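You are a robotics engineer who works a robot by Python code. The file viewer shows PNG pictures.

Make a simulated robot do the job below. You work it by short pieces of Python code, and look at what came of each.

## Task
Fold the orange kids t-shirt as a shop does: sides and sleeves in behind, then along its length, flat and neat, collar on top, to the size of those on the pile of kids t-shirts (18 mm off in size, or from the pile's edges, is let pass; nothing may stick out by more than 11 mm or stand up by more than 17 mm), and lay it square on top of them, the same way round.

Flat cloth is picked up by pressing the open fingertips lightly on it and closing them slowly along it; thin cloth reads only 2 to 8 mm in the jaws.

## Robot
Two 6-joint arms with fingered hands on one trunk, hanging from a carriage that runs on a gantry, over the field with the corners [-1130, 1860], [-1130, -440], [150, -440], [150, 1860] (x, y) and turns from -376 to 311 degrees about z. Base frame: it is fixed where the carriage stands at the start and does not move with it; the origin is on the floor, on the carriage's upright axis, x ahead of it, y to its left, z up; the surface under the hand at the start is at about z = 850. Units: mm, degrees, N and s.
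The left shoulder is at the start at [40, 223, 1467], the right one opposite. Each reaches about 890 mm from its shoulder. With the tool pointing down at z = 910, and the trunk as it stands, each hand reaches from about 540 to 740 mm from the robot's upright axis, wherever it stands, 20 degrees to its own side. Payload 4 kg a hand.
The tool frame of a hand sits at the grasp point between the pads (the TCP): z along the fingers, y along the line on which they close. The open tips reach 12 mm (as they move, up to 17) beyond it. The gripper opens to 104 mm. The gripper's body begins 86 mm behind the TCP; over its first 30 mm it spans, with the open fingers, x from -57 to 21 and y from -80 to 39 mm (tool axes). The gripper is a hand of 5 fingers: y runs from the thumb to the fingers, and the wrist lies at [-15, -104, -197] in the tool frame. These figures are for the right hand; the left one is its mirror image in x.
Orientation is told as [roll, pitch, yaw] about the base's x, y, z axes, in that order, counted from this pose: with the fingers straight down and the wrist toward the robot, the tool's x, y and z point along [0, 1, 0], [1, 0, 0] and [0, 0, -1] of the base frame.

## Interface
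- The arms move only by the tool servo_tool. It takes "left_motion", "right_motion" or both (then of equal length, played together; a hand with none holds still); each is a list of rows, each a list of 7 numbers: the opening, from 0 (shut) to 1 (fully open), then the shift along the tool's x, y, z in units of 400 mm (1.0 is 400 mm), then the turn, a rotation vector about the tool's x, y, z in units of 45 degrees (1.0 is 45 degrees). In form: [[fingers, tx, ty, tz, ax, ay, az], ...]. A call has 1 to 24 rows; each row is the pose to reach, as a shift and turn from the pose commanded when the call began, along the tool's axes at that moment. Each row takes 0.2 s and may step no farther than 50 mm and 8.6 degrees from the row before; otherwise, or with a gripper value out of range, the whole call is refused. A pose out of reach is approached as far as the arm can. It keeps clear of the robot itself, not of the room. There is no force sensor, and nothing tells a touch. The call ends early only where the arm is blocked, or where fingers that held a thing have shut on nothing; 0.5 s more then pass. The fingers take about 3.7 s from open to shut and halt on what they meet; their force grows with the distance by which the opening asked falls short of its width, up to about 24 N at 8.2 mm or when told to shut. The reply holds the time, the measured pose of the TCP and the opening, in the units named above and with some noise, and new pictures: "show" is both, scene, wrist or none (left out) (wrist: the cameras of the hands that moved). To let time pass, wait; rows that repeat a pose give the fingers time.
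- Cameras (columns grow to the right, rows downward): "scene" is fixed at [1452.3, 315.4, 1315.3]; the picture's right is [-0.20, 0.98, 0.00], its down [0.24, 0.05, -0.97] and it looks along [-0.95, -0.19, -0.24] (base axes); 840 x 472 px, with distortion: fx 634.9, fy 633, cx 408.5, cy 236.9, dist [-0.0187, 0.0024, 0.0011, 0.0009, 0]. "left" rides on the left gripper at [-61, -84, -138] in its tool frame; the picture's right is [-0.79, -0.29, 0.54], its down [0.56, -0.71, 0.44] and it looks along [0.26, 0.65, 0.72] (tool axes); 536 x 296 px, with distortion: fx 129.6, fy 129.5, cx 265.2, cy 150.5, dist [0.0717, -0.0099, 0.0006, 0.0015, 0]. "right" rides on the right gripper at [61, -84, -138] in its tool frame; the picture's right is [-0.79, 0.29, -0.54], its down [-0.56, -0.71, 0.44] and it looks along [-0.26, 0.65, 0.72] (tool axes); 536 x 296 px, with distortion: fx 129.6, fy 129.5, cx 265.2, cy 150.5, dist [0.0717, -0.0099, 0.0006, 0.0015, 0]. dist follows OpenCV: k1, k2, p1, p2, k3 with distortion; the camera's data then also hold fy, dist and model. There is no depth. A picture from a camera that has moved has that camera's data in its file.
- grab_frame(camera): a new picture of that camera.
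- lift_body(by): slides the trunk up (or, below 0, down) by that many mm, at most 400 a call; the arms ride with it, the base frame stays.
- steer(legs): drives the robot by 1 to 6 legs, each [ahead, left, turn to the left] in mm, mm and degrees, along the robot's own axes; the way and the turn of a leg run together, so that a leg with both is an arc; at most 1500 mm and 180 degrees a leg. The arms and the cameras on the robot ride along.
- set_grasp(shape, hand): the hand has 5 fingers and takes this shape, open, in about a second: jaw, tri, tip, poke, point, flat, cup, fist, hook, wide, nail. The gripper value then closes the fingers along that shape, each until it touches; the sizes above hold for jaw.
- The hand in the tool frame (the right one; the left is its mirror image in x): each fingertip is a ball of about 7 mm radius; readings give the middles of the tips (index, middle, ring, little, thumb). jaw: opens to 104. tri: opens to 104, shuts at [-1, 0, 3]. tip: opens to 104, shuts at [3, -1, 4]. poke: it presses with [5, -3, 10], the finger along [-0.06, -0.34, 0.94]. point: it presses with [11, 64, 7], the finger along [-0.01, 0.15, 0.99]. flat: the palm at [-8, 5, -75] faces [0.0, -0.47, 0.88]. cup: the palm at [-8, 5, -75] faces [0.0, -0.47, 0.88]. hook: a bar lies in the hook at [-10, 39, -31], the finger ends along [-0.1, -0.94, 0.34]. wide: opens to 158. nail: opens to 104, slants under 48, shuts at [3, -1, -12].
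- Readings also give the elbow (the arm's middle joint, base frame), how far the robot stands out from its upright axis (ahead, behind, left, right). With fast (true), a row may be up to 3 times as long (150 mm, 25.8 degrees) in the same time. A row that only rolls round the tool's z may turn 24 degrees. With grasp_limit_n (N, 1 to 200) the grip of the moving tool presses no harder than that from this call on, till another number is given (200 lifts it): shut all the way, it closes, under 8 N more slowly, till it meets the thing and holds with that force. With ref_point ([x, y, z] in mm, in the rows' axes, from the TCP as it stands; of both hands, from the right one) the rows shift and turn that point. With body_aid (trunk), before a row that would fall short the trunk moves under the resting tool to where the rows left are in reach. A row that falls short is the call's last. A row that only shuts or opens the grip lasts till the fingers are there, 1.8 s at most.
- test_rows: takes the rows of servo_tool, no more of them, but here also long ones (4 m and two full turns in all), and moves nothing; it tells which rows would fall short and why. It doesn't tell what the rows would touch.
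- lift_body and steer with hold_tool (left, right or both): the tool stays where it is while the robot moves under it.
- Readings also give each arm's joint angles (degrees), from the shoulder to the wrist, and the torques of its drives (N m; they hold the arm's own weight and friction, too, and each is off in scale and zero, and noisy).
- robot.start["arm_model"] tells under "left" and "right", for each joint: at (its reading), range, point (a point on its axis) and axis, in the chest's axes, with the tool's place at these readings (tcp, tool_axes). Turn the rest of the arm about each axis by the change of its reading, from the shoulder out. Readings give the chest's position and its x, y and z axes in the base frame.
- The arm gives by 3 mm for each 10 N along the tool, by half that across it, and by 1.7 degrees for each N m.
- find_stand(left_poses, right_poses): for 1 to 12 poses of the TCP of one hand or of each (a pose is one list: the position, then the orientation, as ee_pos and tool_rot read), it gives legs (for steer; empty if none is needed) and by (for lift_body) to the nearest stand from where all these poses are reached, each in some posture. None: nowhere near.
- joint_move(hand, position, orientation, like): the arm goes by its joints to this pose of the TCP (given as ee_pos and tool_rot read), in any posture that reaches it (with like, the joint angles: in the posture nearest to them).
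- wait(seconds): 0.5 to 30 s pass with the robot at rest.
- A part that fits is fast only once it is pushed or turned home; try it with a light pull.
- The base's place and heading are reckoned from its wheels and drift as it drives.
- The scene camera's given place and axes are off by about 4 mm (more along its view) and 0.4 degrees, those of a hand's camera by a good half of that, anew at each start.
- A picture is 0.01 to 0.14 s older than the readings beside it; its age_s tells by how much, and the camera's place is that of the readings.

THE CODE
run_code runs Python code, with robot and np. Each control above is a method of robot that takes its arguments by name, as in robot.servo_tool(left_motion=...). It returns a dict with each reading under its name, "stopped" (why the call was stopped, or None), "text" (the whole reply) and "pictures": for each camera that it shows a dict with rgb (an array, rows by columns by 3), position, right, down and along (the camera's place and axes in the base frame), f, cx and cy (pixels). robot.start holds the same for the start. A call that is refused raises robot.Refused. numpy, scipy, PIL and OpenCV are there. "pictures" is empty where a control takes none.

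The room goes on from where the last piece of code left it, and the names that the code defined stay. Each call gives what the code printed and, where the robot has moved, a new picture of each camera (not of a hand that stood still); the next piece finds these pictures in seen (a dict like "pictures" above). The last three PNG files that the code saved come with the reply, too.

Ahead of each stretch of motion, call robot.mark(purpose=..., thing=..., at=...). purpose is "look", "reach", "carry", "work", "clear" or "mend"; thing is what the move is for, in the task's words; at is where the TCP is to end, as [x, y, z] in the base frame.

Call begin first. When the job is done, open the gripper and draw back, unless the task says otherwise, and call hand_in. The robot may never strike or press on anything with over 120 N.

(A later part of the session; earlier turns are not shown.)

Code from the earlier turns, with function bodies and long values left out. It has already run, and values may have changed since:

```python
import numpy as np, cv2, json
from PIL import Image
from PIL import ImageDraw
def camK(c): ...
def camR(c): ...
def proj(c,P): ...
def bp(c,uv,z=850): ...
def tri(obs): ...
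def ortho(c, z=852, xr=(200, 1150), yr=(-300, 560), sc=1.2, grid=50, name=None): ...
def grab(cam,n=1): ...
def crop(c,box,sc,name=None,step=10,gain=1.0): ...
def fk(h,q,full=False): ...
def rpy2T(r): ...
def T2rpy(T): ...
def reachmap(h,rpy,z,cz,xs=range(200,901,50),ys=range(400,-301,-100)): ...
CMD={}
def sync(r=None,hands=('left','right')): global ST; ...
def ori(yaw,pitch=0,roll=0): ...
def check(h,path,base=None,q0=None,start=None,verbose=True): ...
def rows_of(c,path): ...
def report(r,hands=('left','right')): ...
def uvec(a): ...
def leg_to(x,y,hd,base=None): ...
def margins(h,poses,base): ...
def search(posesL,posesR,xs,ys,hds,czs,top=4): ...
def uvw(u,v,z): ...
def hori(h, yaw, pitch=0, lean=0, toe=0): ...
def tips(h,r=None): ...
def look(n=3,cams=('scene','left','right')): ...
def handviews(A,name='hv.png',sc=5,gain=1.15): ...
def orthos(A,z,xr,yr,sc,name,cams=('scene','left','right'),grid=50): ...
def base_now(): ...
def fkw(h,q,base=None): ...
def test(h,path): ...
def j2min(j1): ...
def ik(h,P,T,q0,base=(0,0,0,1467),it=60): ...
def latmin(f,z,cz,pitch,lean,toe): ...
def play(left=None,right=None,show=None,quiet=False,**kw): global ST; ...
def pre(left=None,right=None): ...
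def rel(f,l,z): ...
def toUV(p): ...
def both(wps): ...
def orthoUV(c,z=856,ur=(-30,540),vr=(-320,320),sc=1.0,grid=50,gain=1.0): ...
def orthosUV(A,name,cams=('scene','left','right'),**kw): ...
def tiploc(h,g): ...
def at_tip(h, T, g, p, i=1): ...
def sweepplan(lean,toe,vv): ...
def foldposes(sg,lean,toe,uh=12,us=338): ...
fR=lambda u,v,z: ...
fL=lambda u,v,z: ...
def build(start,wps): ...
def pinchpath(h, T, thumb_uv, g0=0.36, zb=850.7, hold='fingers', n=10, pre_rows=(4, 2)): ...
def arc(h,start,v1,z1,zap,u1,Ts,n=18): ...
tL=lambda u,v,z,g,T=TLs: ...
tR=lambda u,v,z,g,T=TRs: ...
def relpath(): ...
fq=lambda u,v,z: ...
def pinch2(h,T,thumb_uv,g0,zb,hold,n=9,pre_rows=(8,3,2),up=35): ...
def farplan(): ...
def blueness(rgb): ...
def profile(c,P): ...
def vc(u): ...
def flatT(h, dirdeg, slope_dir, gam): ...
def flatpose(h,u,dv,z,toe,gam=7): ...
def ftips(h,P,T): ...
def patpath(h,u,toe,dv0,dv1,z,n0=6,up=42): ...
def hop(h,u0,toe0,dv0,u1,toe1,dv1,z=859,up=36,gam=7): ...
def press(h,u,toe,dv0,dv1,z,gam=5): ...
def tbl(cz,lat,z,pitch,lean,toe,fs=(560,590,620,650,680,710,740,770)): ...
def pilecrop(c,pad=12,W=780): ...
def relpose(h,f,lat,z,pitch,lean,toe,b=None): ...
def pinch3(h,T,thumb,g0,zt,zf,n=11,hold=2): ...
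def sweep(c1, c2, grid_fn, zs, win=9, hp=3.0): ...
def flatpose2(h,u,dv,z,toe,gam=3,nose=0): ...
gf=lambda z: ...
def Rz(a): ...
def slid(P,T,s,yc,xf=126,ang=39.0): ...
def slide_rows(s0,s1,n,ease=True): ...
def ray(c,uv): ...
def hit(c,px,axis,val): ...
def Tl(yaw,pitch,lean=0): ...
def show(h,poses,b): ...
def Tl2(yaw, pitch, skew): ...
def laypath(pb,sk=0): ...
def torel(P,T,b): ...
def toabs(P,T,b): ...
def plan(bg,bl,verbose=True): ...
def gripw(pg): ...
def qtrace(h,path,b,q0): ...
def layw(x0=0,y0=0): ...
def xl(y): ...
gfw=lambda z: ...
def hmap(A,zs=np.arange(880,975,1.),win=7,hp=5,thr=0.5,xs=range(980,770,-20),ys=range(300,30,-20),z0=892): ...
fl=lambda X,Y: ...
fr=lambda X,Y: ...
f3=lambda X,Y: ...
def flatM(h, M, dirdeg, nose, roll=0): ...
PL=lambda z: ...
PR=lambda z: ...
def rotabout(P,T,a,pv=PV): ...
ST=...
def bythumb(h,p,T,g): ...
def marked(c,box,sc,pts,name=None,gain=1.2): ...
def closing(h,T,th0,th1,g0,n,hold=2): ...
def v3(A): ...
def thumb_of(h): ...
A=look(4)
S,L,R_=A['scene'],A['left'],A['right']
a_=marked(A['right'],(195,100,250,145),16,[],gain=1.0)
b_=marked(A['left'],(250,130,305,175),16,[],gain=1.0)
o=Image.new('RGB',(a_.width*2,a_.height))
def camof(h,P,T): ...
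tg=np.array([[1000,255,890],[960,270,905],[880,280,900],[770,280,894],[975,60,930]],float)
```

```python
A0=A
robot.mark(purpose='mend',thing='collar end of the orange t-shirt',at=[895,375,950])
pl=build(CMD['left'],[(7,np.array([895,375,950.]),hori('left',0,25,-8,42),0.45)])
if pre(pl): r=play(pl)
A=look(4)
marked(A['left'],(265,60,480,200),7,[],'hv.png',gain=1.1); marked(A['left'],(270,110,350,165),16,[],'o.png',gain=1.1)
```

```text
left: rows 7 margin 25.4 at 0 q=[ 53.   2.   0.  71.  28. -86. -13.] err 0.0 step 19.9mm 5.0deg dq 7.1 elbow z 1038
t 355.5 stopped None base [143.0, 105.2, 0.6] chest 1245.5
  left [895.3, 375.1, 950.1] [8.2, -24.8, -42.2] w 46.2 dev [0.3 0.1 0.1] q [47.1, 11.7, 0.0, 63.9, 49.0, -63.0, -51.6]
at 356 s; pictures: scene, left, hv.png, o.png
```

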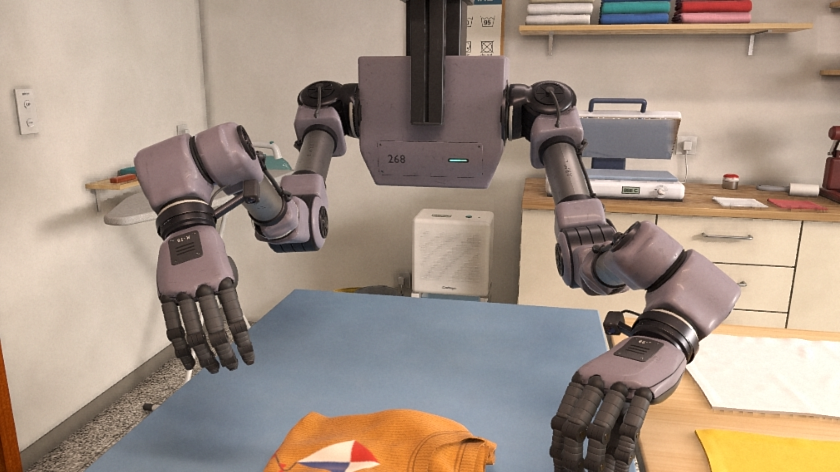

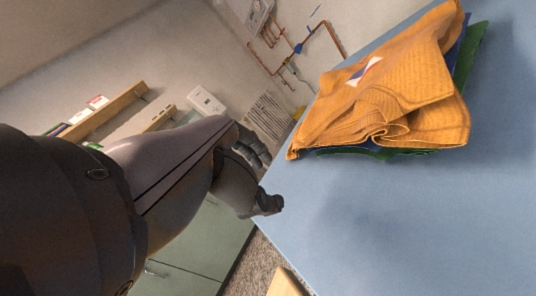

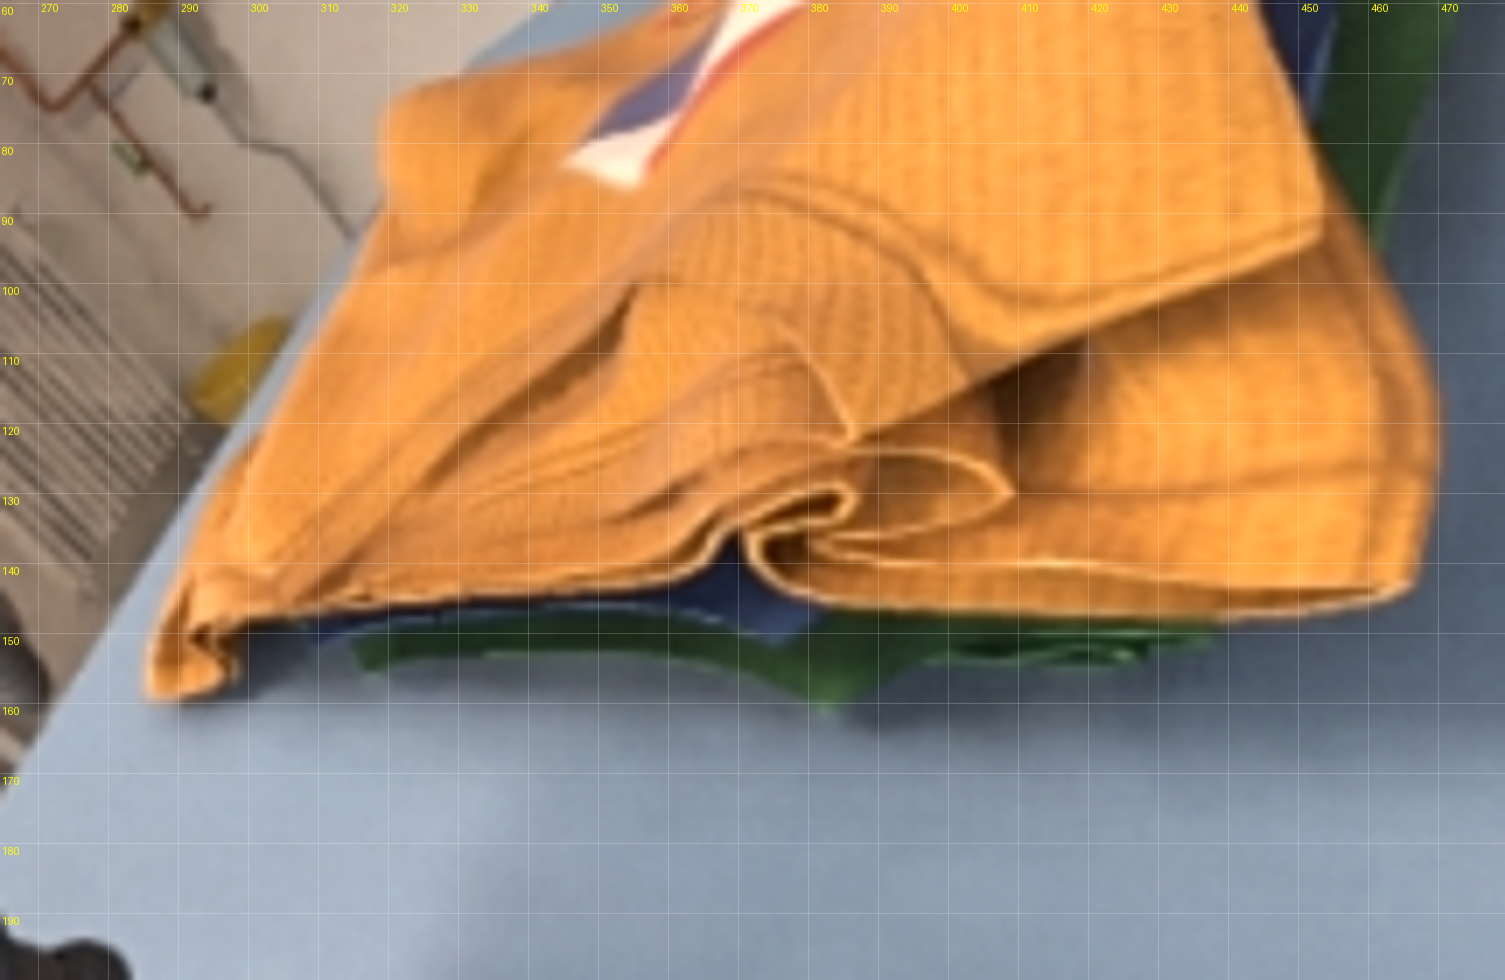

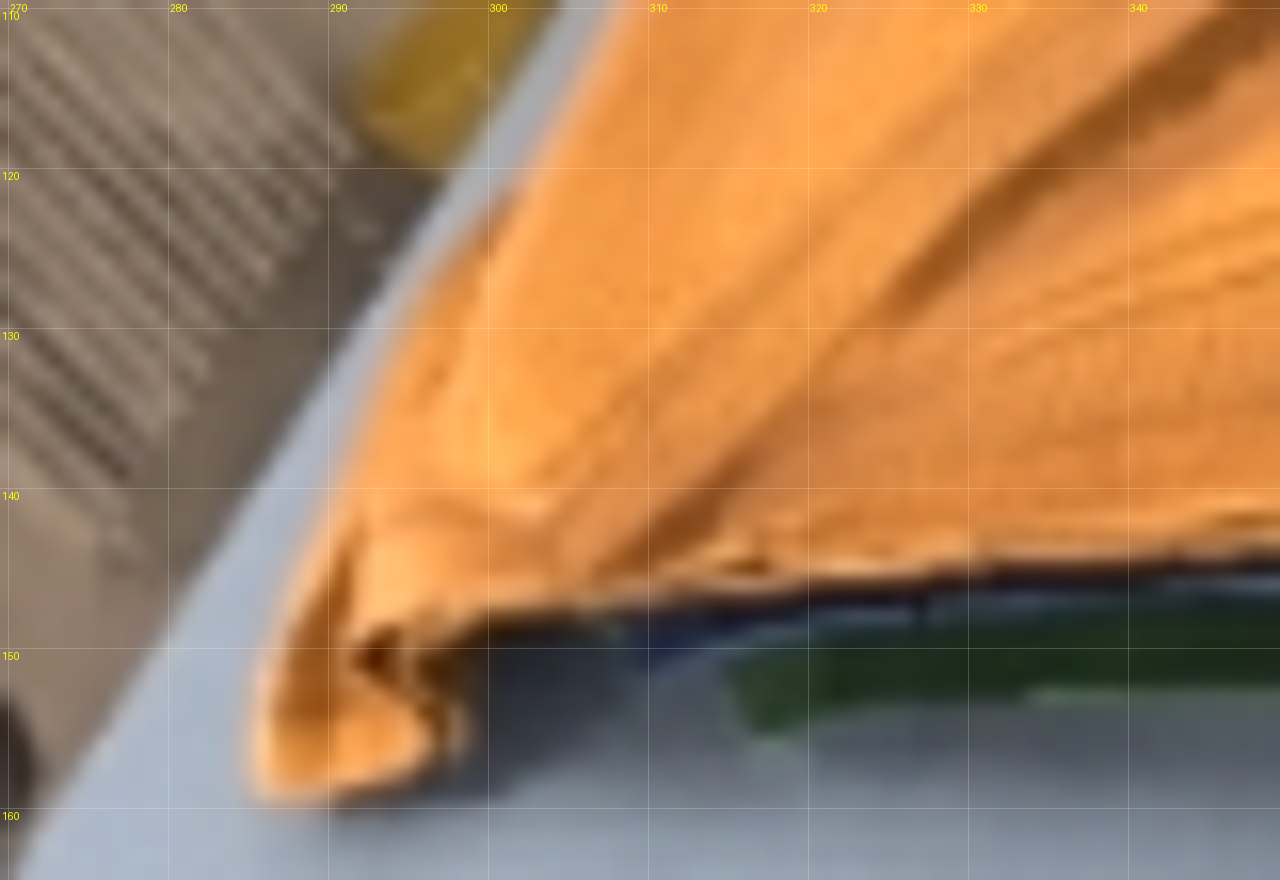

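```python
L1=A['left']; L0=A0['left']; R0=A0['right']; S=A['scene']
for nm,obs in [('hem near',[(L1,(465.5,143.5)),(L0,(332,238)),(R0,(121.5,130))]),('shoulder near',[(L1,(452.5,92)),(L0,(345,215)),(R0,(131,133))]),('collar near',[(L1,(386,122.5)),(R0,(143.5,118.5))]),
   ('collar far',[(L1,(306,147)),(L0,(272.5,176)),(R0,(193.5,109.5))]),('pleat up',[(L1,(409,130)),(L0,(319,211))]),('pleat low',[(L1,(372,138)),(S,(493,463))]),('far curl',[(L1,(286,158)),(R0,(226,112.5))]),('far curl b',[(L1,(297,155)),(L0,(263,166))]),('far fold',[(L1,(320,73)),(L0,(317,105.5)),(R0,(265,147))])]:
    p,e=tri(obs); print(nm,p.round(0),np.round(e,1))
for uv in [(465.5,143.5),(420,148),(385,146),(372,138),(380,137),(409,130),(386,131),(368,134),(360,142),(320,145),(300,148),(292,150),(297,155),(286,159),(376,150),(382,160),(317,155),(309,151)]:
    print(uv,[hit(L1,uv,1,y).round(0) for y in (270,280)])
# vertical-plane rectification of the collar end
def vortho(c,y,xr=(750,1030),zr=(840,950),sc=6):
    X=xr[0]+(np.arange(int((xr[1]-xr[0])*sc))+.5)/sc; Zs=zr[1]-(np.arange(int((zr[1]-zr[0])*sc))+.5)/sc
    P=np.stack([np.repeat(X[None],len(Zs),0),np.full((len(Zs),len(X)),y,float),np.repeat(Zs[:,None],len(X),1)],-1)
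    uv=proj(c,P).astype(np.float32); I=Image.fromarray(cv2.remap(c['rgb'],uv[...,0],uv[...,1],cv2.INTER_CUBIC)); d=ImageDraw.Draw(I,'RGBA')
    for x in range(int(np.ceil(xr[0]/20))*20,xr[1],20): u=(x-xr[0])*sc; d.line([(u,0),(u,I.height)],fill=(255,255,255,60)); d.text((u+2,2),str(x),fill=(255,255,0,255))
    for z in range(int(np.ceil(zr[0]/10))*10,zr[1],10): v=(zr[1]-z)*sc; d.line([(0,v),(I.width,v)],fill=(255,255,255,60)); d.text((2,v),str(z),fill=(255,255,0,255))
    return I
vortho(L1,279).save('o.png')
ortho(robot.start['pictures']['scene'],z=852,xr=(200,1000),yr=(-300,560),sc=1.3,name='s.png')
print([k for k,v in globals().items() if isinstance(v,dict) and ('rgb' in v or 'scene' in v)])
```

```text
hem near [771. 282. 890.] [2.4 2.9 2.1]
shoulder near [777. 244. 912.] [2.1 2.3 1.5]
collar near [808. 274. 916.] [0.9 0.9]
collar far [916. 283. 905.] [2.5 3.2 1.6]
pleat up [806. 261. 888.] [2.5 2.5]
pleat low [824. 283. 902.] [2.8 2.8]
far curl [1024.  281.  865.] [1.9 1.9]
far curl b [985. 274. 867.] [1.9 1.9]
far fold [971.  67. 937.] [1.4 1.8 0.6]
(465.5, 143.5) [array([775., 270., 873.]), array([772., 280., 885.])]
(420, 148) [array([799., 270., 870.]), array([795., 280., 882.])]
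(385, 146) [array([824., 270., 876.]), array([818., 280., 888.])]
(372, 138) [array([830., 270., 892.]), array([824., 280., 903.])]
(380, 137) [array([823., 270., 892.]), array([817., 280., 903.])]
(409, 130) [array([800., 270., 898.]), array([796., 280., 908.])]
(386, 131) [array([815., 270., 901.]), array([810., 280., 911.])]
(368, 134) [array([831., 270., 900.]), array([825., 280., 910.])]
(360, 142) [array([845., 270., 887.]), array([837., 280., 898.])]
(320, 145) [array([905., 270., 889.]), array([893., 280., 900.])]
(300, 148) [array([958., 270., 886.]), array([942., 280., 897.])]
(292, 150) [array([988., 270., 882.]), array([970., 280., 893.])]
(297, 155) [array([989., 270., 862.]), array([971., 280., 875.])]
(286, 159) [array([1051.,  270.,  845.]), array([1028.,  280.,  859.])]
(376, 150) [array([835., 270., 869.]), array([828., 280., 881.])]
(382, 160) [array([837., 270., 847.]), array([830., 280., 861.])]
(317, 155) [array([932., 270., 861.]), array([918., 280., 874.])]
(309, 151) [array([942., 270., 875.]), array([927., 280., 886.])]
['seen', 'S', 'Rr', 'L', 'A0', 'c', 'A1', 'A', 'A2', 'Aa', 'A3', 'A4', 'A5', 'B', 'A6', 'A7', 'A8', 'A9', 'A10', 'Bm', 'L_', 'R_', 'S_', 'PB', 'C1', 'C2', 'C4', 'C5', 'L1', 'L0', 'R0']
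at 356 s; pictures: o.png, s.png
```

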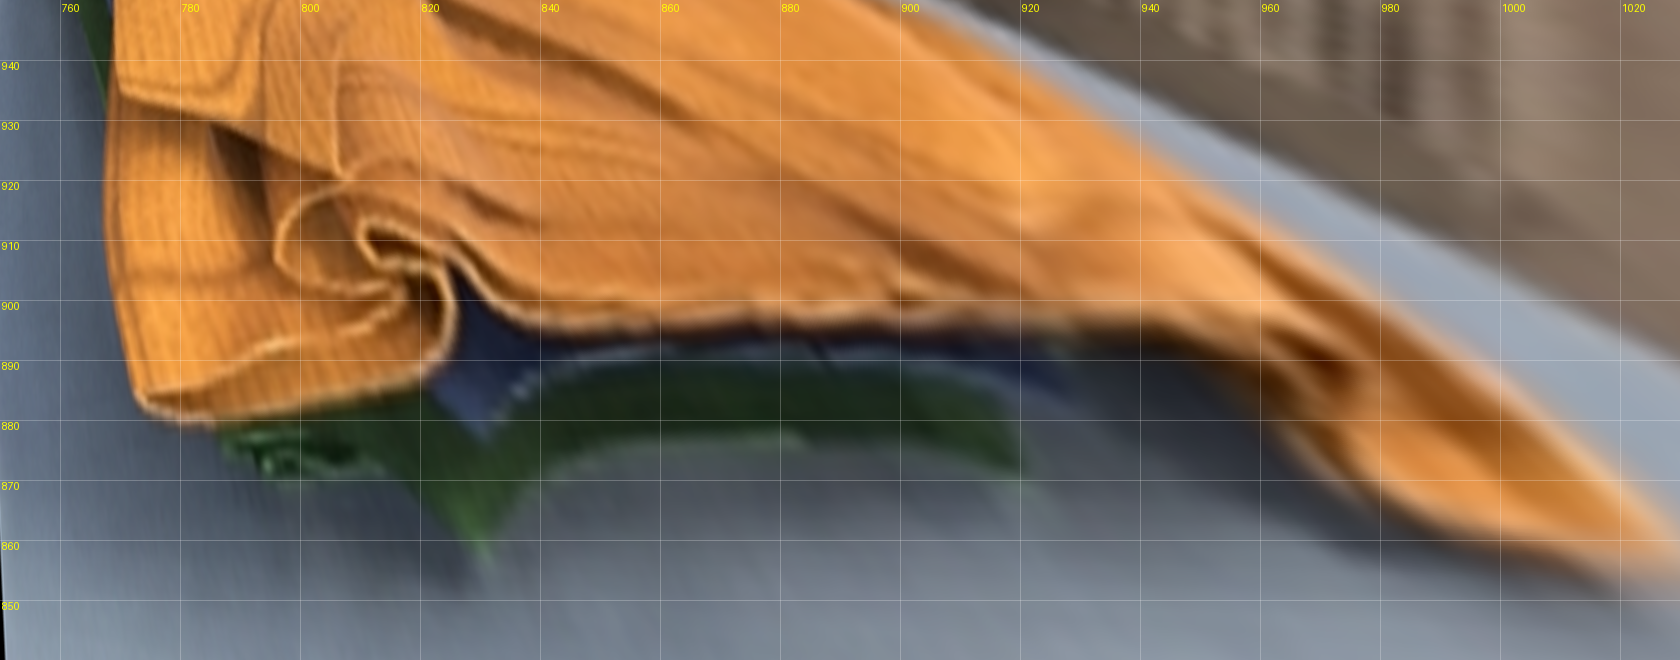

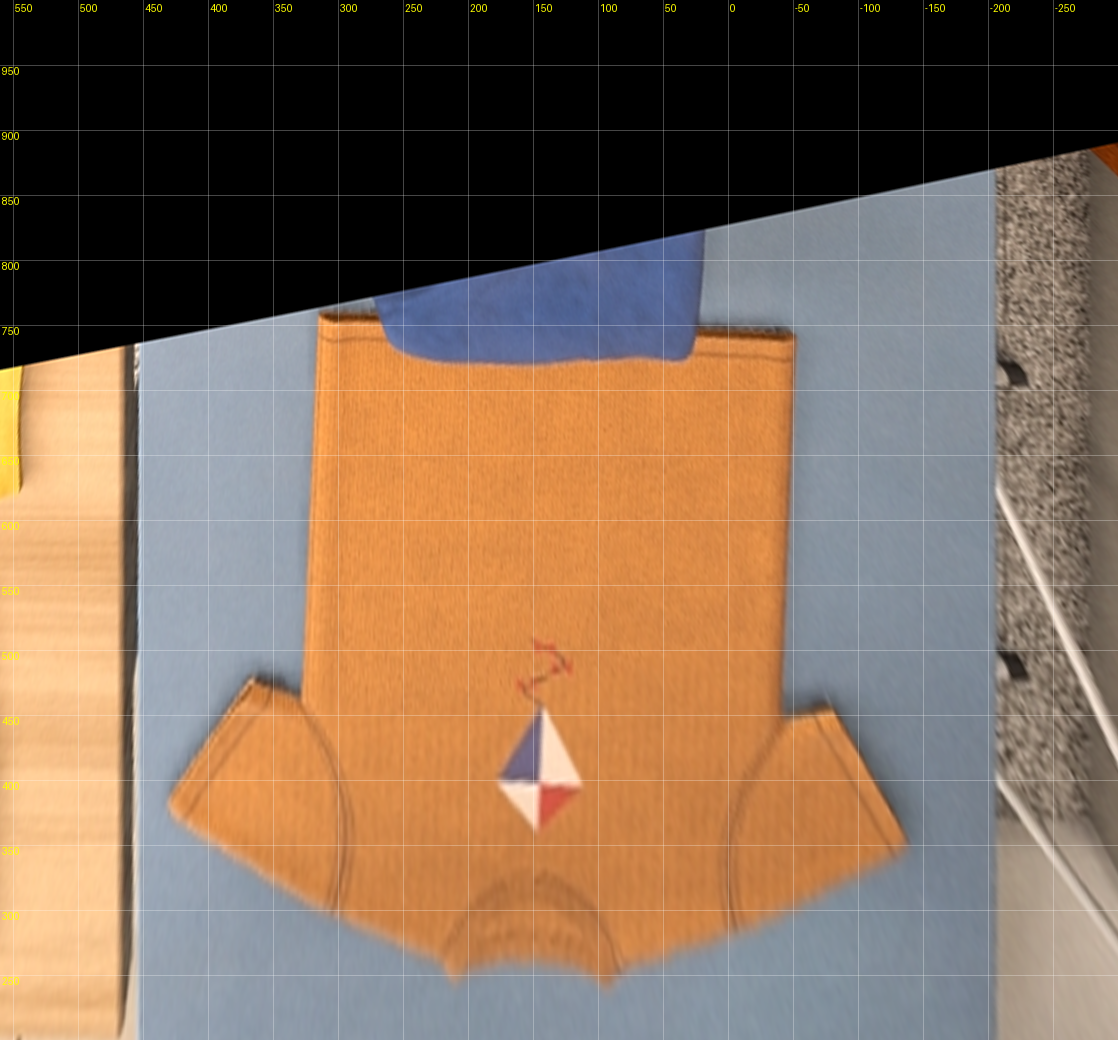

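```python
def elbow(h,q,b):
    e=fk(h,q,True)[2][3]; return Rz(b[2])@np.array(e)+[b[0],b[1],b[3]]
qL=np.array(ST['left_joint angles'])
poses={'look':((1010,380,950),(20,0,65)),'pinch':((1020,285,872),(25,0,50)),'pinchv':((1015,285,872),(10,0,20)),'mid':((950,300,925),(25,0,50)),'end':((870,285,910),(25,0,50)),'near':((785,280,900),(25,0,50))}
for hd in (-30,-45,-60,-75):
    for by in (250,330,410):
        b=(147,by,hd,1245.5); out=[]
        for k,(P,a) in poses.items():
            q,e,mg=ik('left',np.array(P,float),hori('left',0,*a),qL,b); out.append(f'{k}:{mg:.0f}/{e:.0f}/z{elbow("left",q,b)[2]:.0f}')
        print(hd,by,*out)
```

```text
-30 250 look:3/28/z1214 pinch:19/1/z1120 pinchv:40/0/z1051 mid:49/0/z1011 end:45/0/z976 near:29/0/z963
-30 330 look:34/15/z1126 pinch:23/6/z1106 pinchv:29/0/z1085 mid:40/0/z1002 end:32/0/z954 near:26/0/z922
-30 410 look:22/18/z1156 pinch:22/24/z1111 pinchv:5/22/z1149 mid:32/0/z1012 end:22/0/z957 near:11/0/z923
-45 250 look:41/0/z1130 pinch:57/0/z1055 pinchv:54/0/z1019 mid:53/0/z1126 end:37/5/z1143 near:28/34/z1153
-45 330 look:50/0/z1103 pinch:56/0/z1036 pinchv:47/0/z1015 mid:54/0/z1038 end:38/0/z1030 near:26/0/z1028
-45 410 look:51/0/z1085 pinch:50/0/z1038 pinchv:41/0/z1035 mid:49/0/z998 end:42/0/z965 near:28/0/z937
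-60 250 look:0/65/z1226 pinch:47/0/z1106 pinchv:24/1/z1203 mid:25/75/z1165 end:16/195/z1208 near:0/230/z1229
-60 330 look:0/80/z1247 pinch:57/0/z1125 pinchv:66/0/z1067 mid:36/66/z1151 end:18/145/z1136 near:0/174/z1238
-60 410 look:27/0/z1206 pinch:67/0/z1057 pinchv:56/0/z1023 mid:40/2/z1155 end:28/17/z1192 near:26/33/z1136
-75 250 look:0/114/z1179 pinch:0/202/z1216 pinchv:4/84/z1187 mid:14/436/z1197 end:0/369/z1213 near:8/374/z1142
-75 330 look:0/187/z1264 pinch:0/123/z1220 pinchv:0/61/z1200 mid:0/288/z1244 end:0/322/z1217 near:10/362/z1159
-75 410 look:0/336/z1236 pinch:1/49/z1233 pinchv:13/53/z1221 mid:23/184/z1175 end:0/268/z1244 near:11/290/z1177
at 356 s; pictures: none, as the robot has not moved
```

```python
b0=base_now(); goal=(146,360,-42)
leg=leg_to(*goal); print(leg)
def base_along(b0,leg,s):
    th=np.radians(leg[2]*s); d=np.array(leg[:2])*s
    V=np.eye(2) if abs(th)<1e-6 else np.array([[np.sin(th),-(1-np.cos(th))],[1-np.cos(th),np.sin(th)]])/th
    p=np.array(b0[:2])+Rz(b0[2])[:2,:2]@V@d; return (p[0],p[1],b0[2]+leg[2]*s,b0[3])
q=qL.copy()
for s in np.linspace(0,1,9):
    b=base_along(b0,leg,s); q,e,mg=ik('left',CMD['left'][0],CMD['left'][1],q,b); print(np.round(b),round(mg),round(e,1),q.round(0),elbow('left',q,b).round(0))
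for P,a in [((1025,345,950),(5,0,22)),((1015,285,872),(10,0,20)),((1020,285,872),(25,0,50)),((950,300,925),(10,0,20)),((870,285,910),(10,0,20)),((870,285,910),(25,0,50)),((870,285,910),(45,0,70)),((1020,285,872),(45,0,70))]:
    q2,e,mg=ik('left',np.array(P,float),hori('left',0,*a),q,b); print(P,a,round(mg),round(e,1),q2.round(0),elbow('left',q2,b).round(0))
```

```text
[-90.85809452965968, 246.17589345179678, -42.59018467505816]
[1.440e+02 1.040e+02 1.000e+00 1.246e+03] 34 0.0 [ 47.  12.   0.  64.  49. -63. -51.] [ 448.  400. 1038.]
[ 134.  135.   -5. 1246.] 35 0.0 [ 43.  15.   0.  71.  48. -62. -45.] [ 446.  424. 1021.]
[ 126.  167.  -10. 1246.] 38 0.0 [ 38.  19.   0.  77.  47. -60. -39.] [ 445.  451. 1007.]
[ 122.  199.  -15. 1246.] 40 0.0 [ 33.  23.   0.  83.  45. -58. -32.] [446. 482. 996.]
[ 121.  232.  -21. 1246.] 42 0.0 [ 27.  28.   0.  89.  43. -55. -24.] [450. 516. 989.]
[ 123.  265.  -26. 1246.] 45 0.0 [ 21.  33.   0.  94.  41. -53. -16.] [458. 556. 986.]
[ 127.  297.  -31. 1246.] 45 0.0 [ 14.  38.   0.  99.  37. -49.  -5.] [470. 599. 991.]
[ 135.  329.  -37. 1246.] 40 0.0 [  6.  45.   0. 104.  32. -45.   8.] [ 490.  646. 1006.]
[ 146.  360.  -42. 1246.] 36 0.0 [ -5.  54.   0. 108.  23. -39.  27.] [ 520.  696. 1039.]
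(1025, 345, 950) (5, 0, 22) 48 0.0 [ 46.  30.   0.  60.  19. -67.   4.] [ 616.  471. 1062.]
(1015, 285, 872) (10, 0, 20) 42 0.0 [ 42.  22.   0.  53.   7. -51.  12.] [ 587.  434. 1030.]
(1020, 285, 872) (25, 0, 50) 50 0.0 [ 40.  32.   0.  52.  61. -43. -42.] [ 603.  494. 1041.]
(950, 300, 925) (10, 0, 20) 41 0.0 [ 30.  25.   0.  83.   9. -69.  19.] [556. 485. 989.]
(870, 285, 910) (10, 0, 20) 31 0.0 [ 19.  20.   0.  99.   2. -75.  23.] [502. 494. 949.]
(870, 285, 910) (25, 0, 50) 41 0.0 [  7.  37.   0. 103.  39. -45.   0.] [510. 610. 976.]
(870, 285, 910) (45, 0, 70) 48 0.0 [  6.  50.   0.  88. 116. -32. -68.] [ 541.  657. 1027.]
(1020, 285, 872) (45, 0, 70) 2 58.4 [  61.   36.    0.    4.  108.  -68. -106.] [ 653.  478. 1138.]
at 356 s; pictures: none, as the robot has not moved
```

```python
robot.mark(purpose='mend',thing='far hem corner of the orange t-shirt',at=[1025,345,950])
r=robot.steer(legs=[leg],hold_tool='left'); sync(r); report(r); print(base_now())
if abs(base_now()[2]+42)<4:
    pl=build(CMD['left'],[(7,np.array([1025,345,950.]),hori('left',0,5,0,22),0.4)])
    if pre(pl): r=play(pl)
    A1=A; A=look(4)
    marked(A['left'],(270,120,480,296),7,[('pile far',(983,258,887)),('curl',(1024,281,865)),('collar',(914,280,909))],'hv.png',gain=1.1)
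    orthos(A,890,(860,1080),(120,340),4,'o.png',cams=('left',),grid=20)
```

```text
t 361.7 stopped None base [144.6, 362.6, -40.1] chest 1245.5
  left [891.5, 396.6, 950.5] [8.2, -25.1, -40.6] w 46.2 dev [0. 0. 0.] q [-4.6, 53.4, 0.0, 107.8, 22.9, -39.4, 26.6]
  right [608.1, -180.0, 1023.6] [15.1, -3.1, -15.0] w 47.0 dev [0. 0. 0.] q [55.7, -6.9, 0.0, 68.5, 21.2, -89.4, -9.6]
(143.0, 360.4, -40.311055026790484, 1245.5)
left: rows 7 margin 39.0 at 0 q=[  3.  49.   0. 105.  26. -47.  21.] err 0.0 step 25.5mm 3.9deg dq 9.9 elbow z 1004
t 363.6 stopped None base [144.6, 362.6, -40.1] chest 1245.5
  left [1024.4, 345.2, 949.6] [0.0, -5.1, -22.2] w 42.5 dev [-0.6  0.2 -0.4] q [49.4, 27.7, 0.0, 55.6, 16.9, -65.4, 2.2]
at 364 s; pictures: scene, right, left, hv.png, o.png
```

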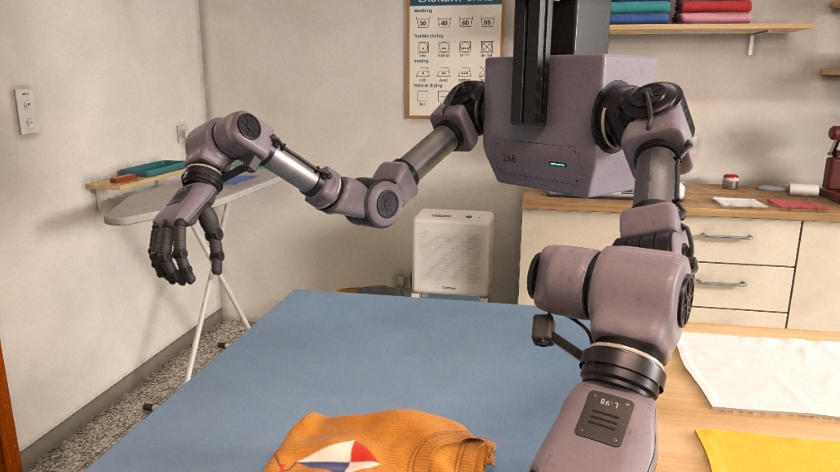

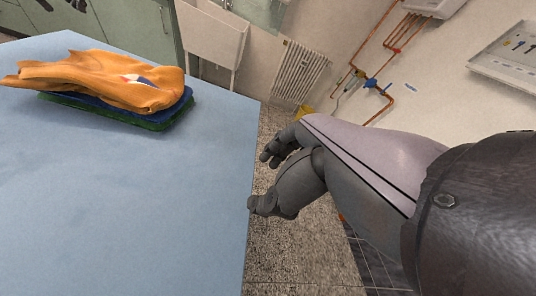

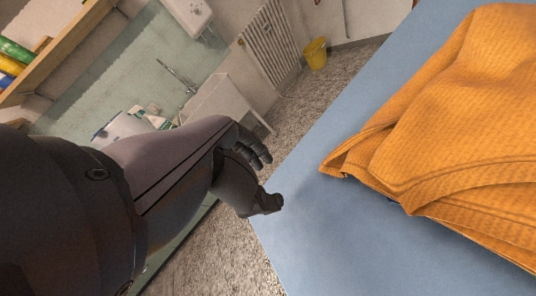

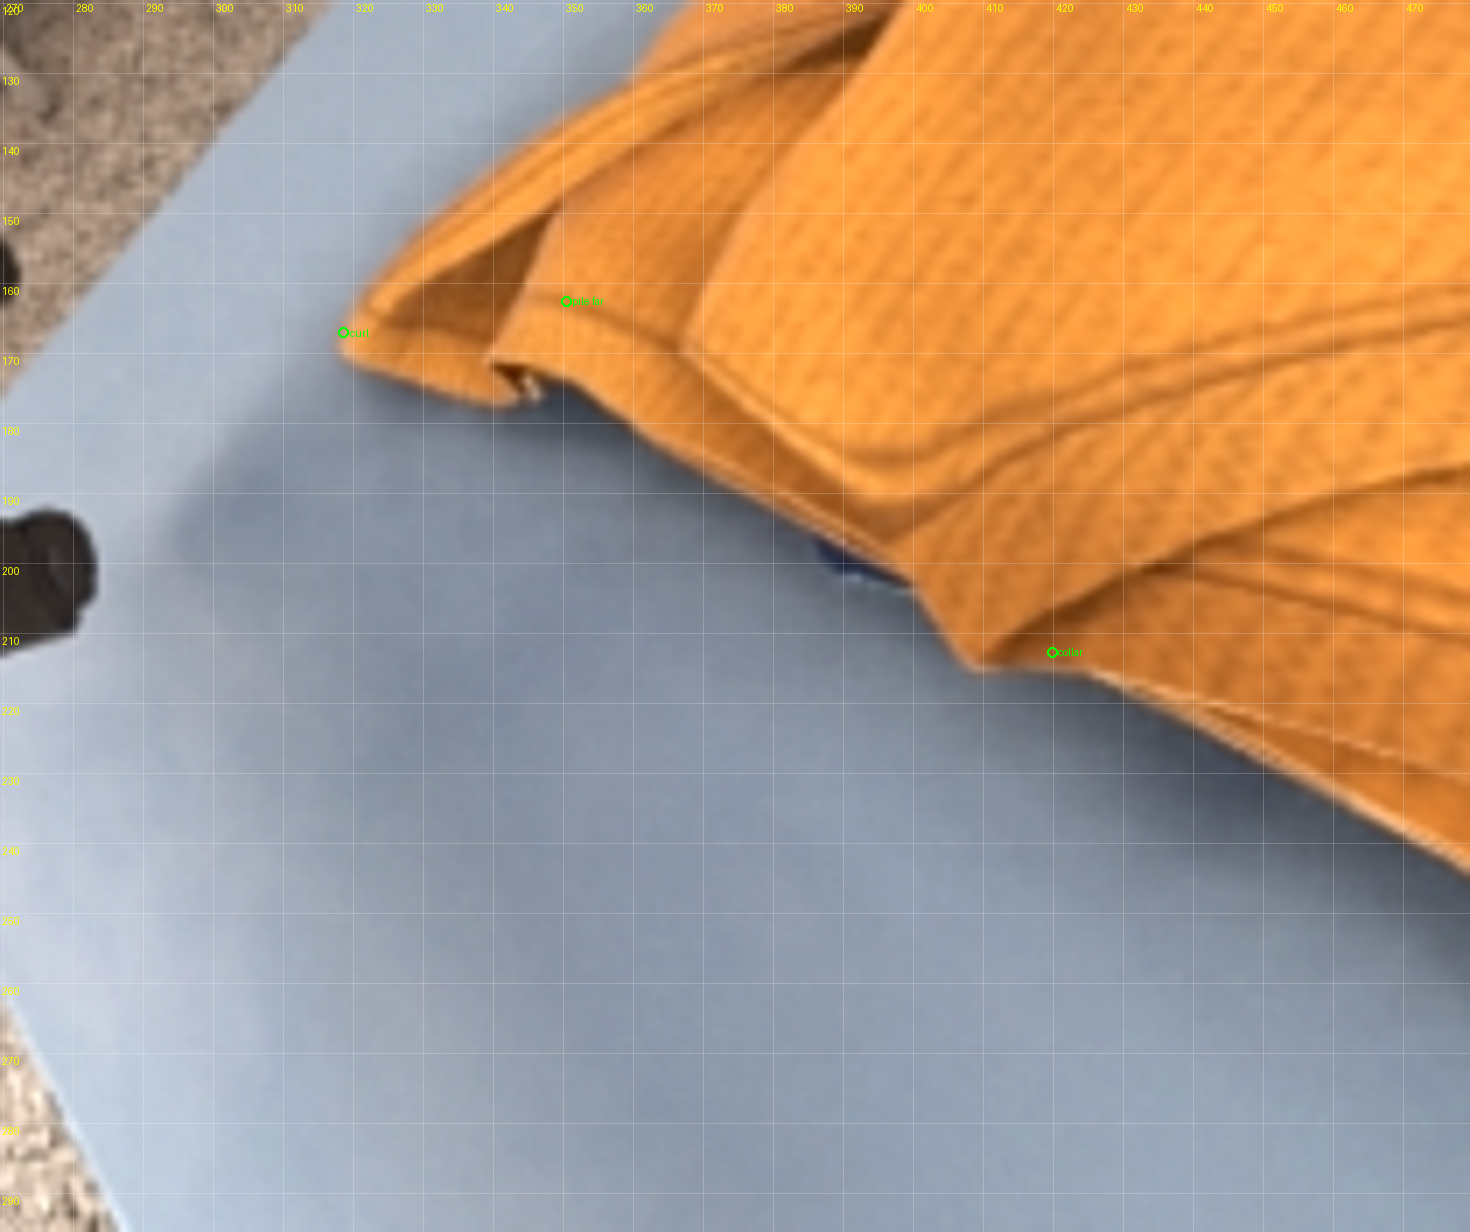

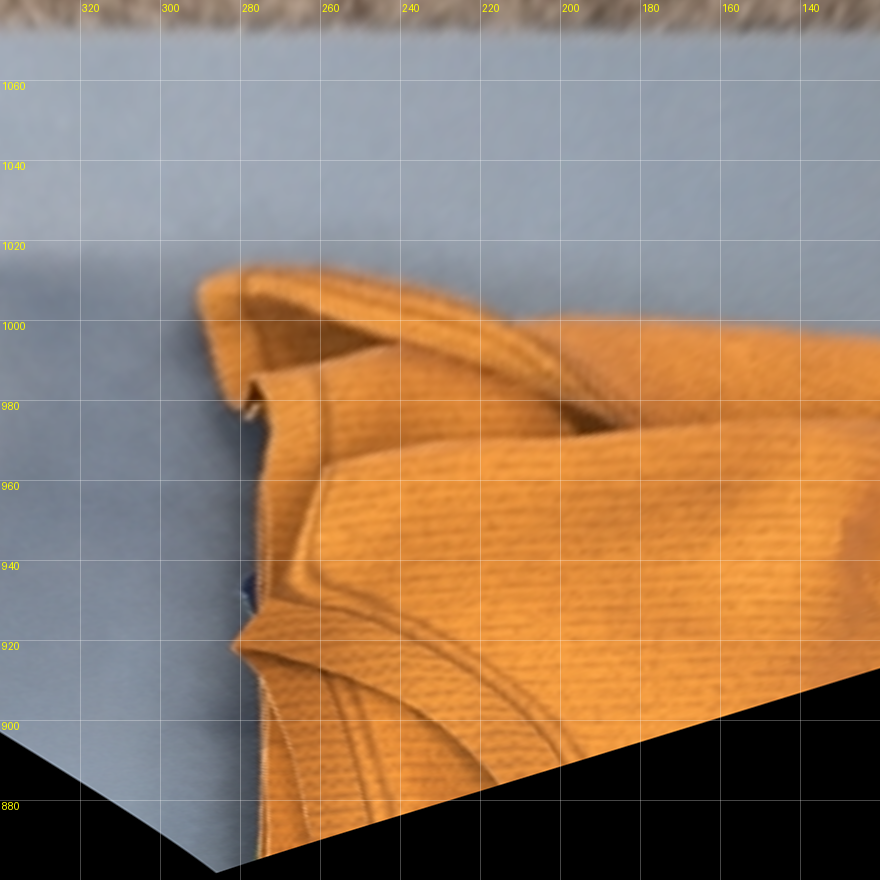

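```python
Lc=A['left']; print(Lc['position'])
for nm,obs in [('sh corner',[(Lc,(367,170)),(R0,(211,110.5))]),('collar far',[(Lc,(408,215)),(R0,(193.5,109.5))]),('collar far',[(Lc,(408,215)),(L1,(306,147))]),('seam corner',[(Lc,(318.5,170)),(L1,(286,159))]),('pleat top',[(Lc,(339.5,171)),(L1,(291.5,149))]),('blue pt',[(Lc,(388,201)),(L1,(309,151))])]:
    p,e=tri(obs); print(nm,p.round(0),np.round(e,1))
for uv in [(367,170),(378,148),(392,128),(395,191)]: print(uv,bp(Lc,uv,903).round(0))
Tp=hori('left',0,0,-8,4); d=Tp[:,1].copy(); d[2]=0; d/=np.linalg.norm(d)
def pinchmid(h,T,F0,F1,g0,z,n=9,hold=2):
    # F: xy between index and middle tips; z: underside of the lower of thumb/index/middle
    out=[]
    def pose(g,F):
        W=tiploc(h,g)@T.T; P=np.zeros(3); P[:2]=np.array(F)-(W[0,:2]+W[1,:2])/2; P[2]=z+7-min(W[4,2],W[:2,2].mean()); return P
    for k in range(1,n+hold+1):
        s=min(1,k/n); g=g0*(1-s); out.append((pose(max(g,0.05),np.array(F0)*(1-s)+np.array(F1)*s),T,g))
    return pose(g0,F0),out
P0,cl=pinchmid('left',Tp,(981,249),(974,249),0.32,894)
print(P0,(P0+tiploc('left',0.32)@Tp.T).round(0))
app=build(CMD['left'],[(6,P0+[4,4,30],Tp,0.32),(4,P0,Tp,0.32)])
print(pre(app+cl))
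for P,a in [((915,190,1000),(15,-8,10)),((860,125,945),(25,-8,15))]:
    q2,e,mg=ik('left',np.array(P,float),hori('left',0,*a),np.array(ST['left_joint angles']),base_now()); print(P,a,round(mg),round(e,1),q2.round(0),elbow('left',q2,base_now()).round(0))
```

```text
[ 913.6  324.5 1078.8]
sh corner [957. 265. 906.] [1.8 1.8]
collar far [917. 286. 904.] [0.9 0.9]
collar far [918. 285. 904.] [0.2 0.2]
seam corner [1021.  284.  864.] [1.1 1.1]
pleat top [986. 273. 886.] [2.4 2.4]
blue pt [934. 277. 881.] [1.1 1.1]
(367, 170) [960. 263. 903.]
(378, 148) [965. 234. 903.]
(392, 128) [968. 205. 903.]
(395, 191) [933. 271. 903.]
[957.51945694 248.66532652 904.57858993] [[980. 240. 900.]
 [982. 258. 902.]
 [984. 275. 908.]
 [985. 293. 924.]
 [934. 251. 902.]]
left: rows 21 margin 32.2 at 9 q=[ 50.   9.   0.  50. -19. -71.  29.] err 0.0 step 24.8mm 3.4deg dq 6.5 elbow z 1051
True
(915, 190, 1000) (15, -8, 10) 21 0.0 [ 44.   1.   0.  73. -30. -74.  25.] [ 519.  339. 1020.]
(860, 125, 945) (25, -8, 15) 7 0.0 [ 33. -10.   0.  75. -46. -57.  33.] [441. 325. 978.]
at 364 s; pictures: scene
```

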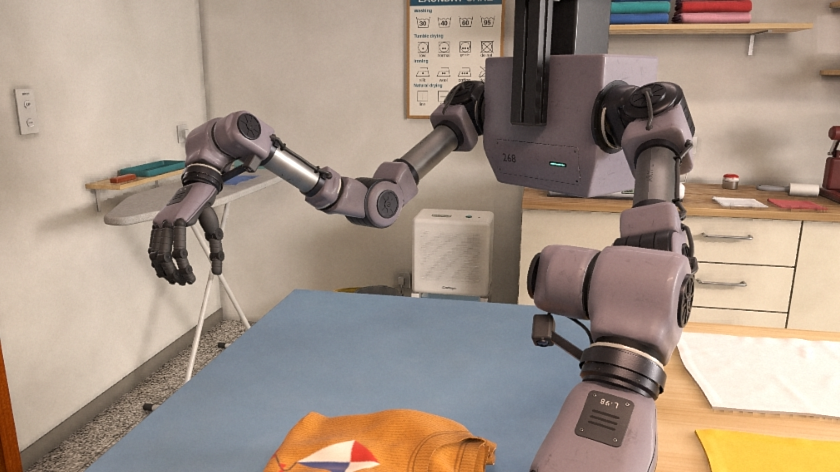

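```python
robot.mark(purpose='mend',thing='far shoulder of the orange t-shirt',at=[962,249,904])
P0,cl=pinchmid('left',Tp,(979,249),(971,249),0.32,893.5)
app=build(CMD['left'],[(6,P0+[4,4,30],Tp,0.32),(4,P0,Tp,0.32)])
r=play(app+cl,grasp_limit_n=14); print(tips('left').round(0))
def lv(box=(200,60,460,296),sc=5,name='hv.png'):
    global A
    A=look(3); crop(A['left'],box,sc,name,step=0,gain=1.1); crop(A['right'],(0,30,220,150),7,'o.png',step=0,gain=1.15)
lv()
```

```text
t 368.9 stopped None base [144.6, 362.6, -40.1] chest 1245.5
  left [961.6, 246.8, 905.2] [8.1, -0.2, -4.1] w 8.9 dev [ 0.3 -0.4  1. ] q [51.2, 9.2, 0.0, 47.8, -19.2, -70.5, 29.6]
[[972. 240. 901.]
 [973. 257. 903.]
 [971. 272. 909.]
 [972. 289. 923.]
 [956. 246. 905.]]
at 369 s; pictures: scene, left, hv.png, o.png
```

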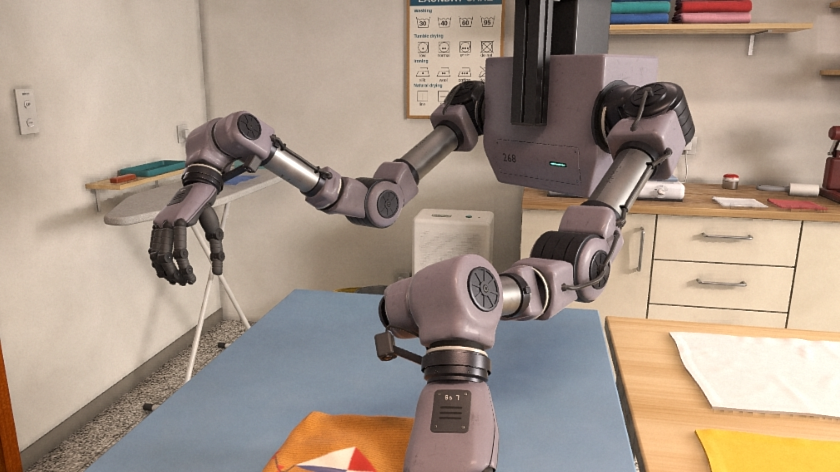

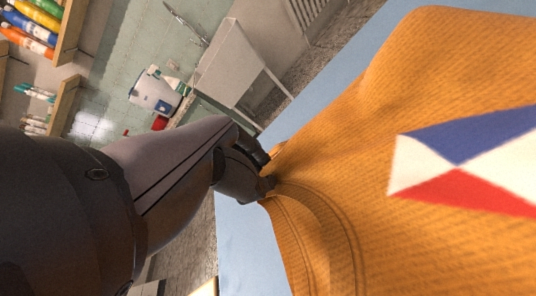

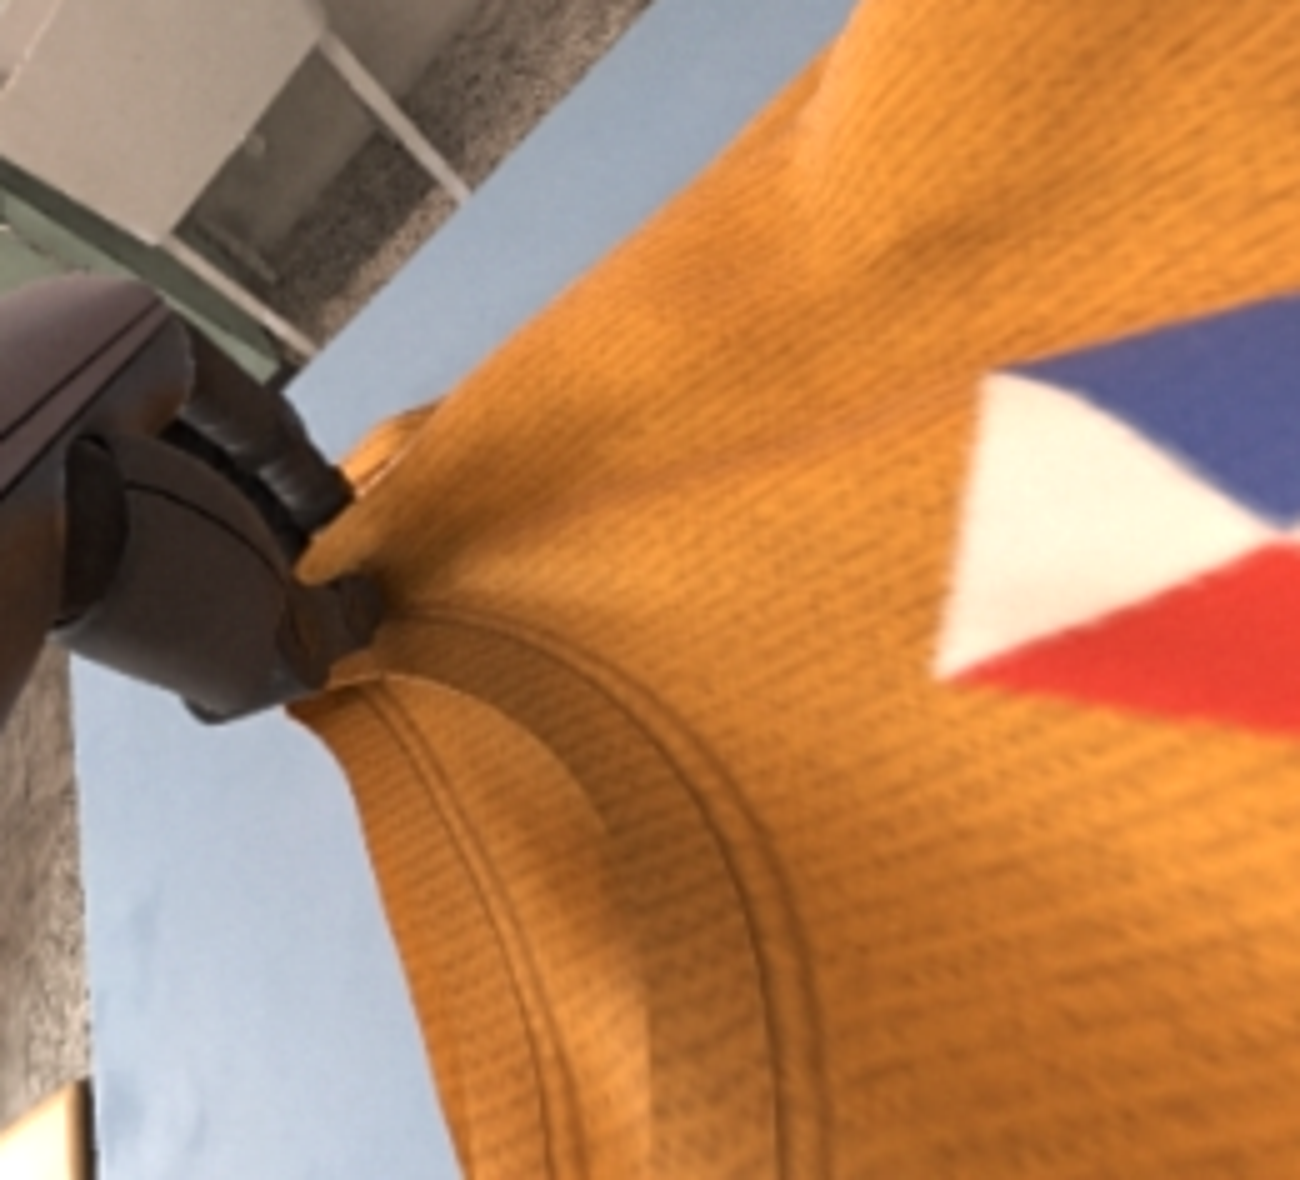

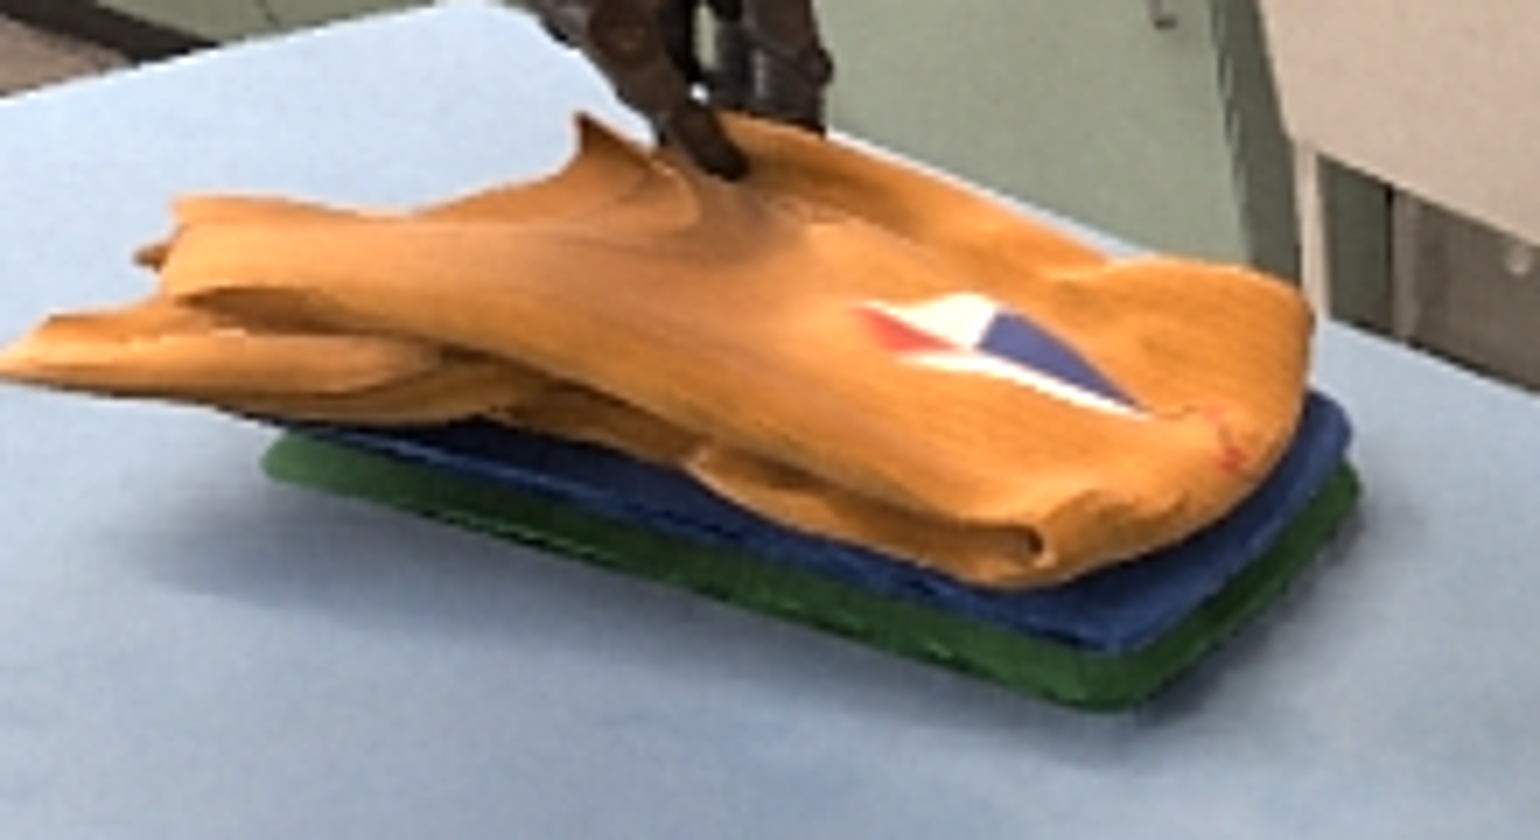

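```python
pl=build(CMD['left'],[(4,np.array([954,238,945.]),Tp,0),(4,np.array([930,205,982.]),hori('left',0,10,-4,12),0)])
if pre(pl): r=play(pl)
lv((180,30,536,296),4)
```

```text
left: rows 8 margin 26.7 at 7 q=[ 45.   6.   0.  72. -18. -75.  23.] err 0.0 step 16.6mm 3.4deg dq 5.8 elbow z 1024
t 371.0 stopped None base [144.6, 362.5, -40.1] chest 1245.5
  left [930.1, 204.6, 981.6] [4.0, -10.0, -12.1] w 7.8 dev [ 0.1 -0.4 -0.4] q [45.0, 5.7, 0.0, 71.8, -18.1, -75.1, 22.6]
at 371 s; pictures: scene, left, hv.png, o.png
```

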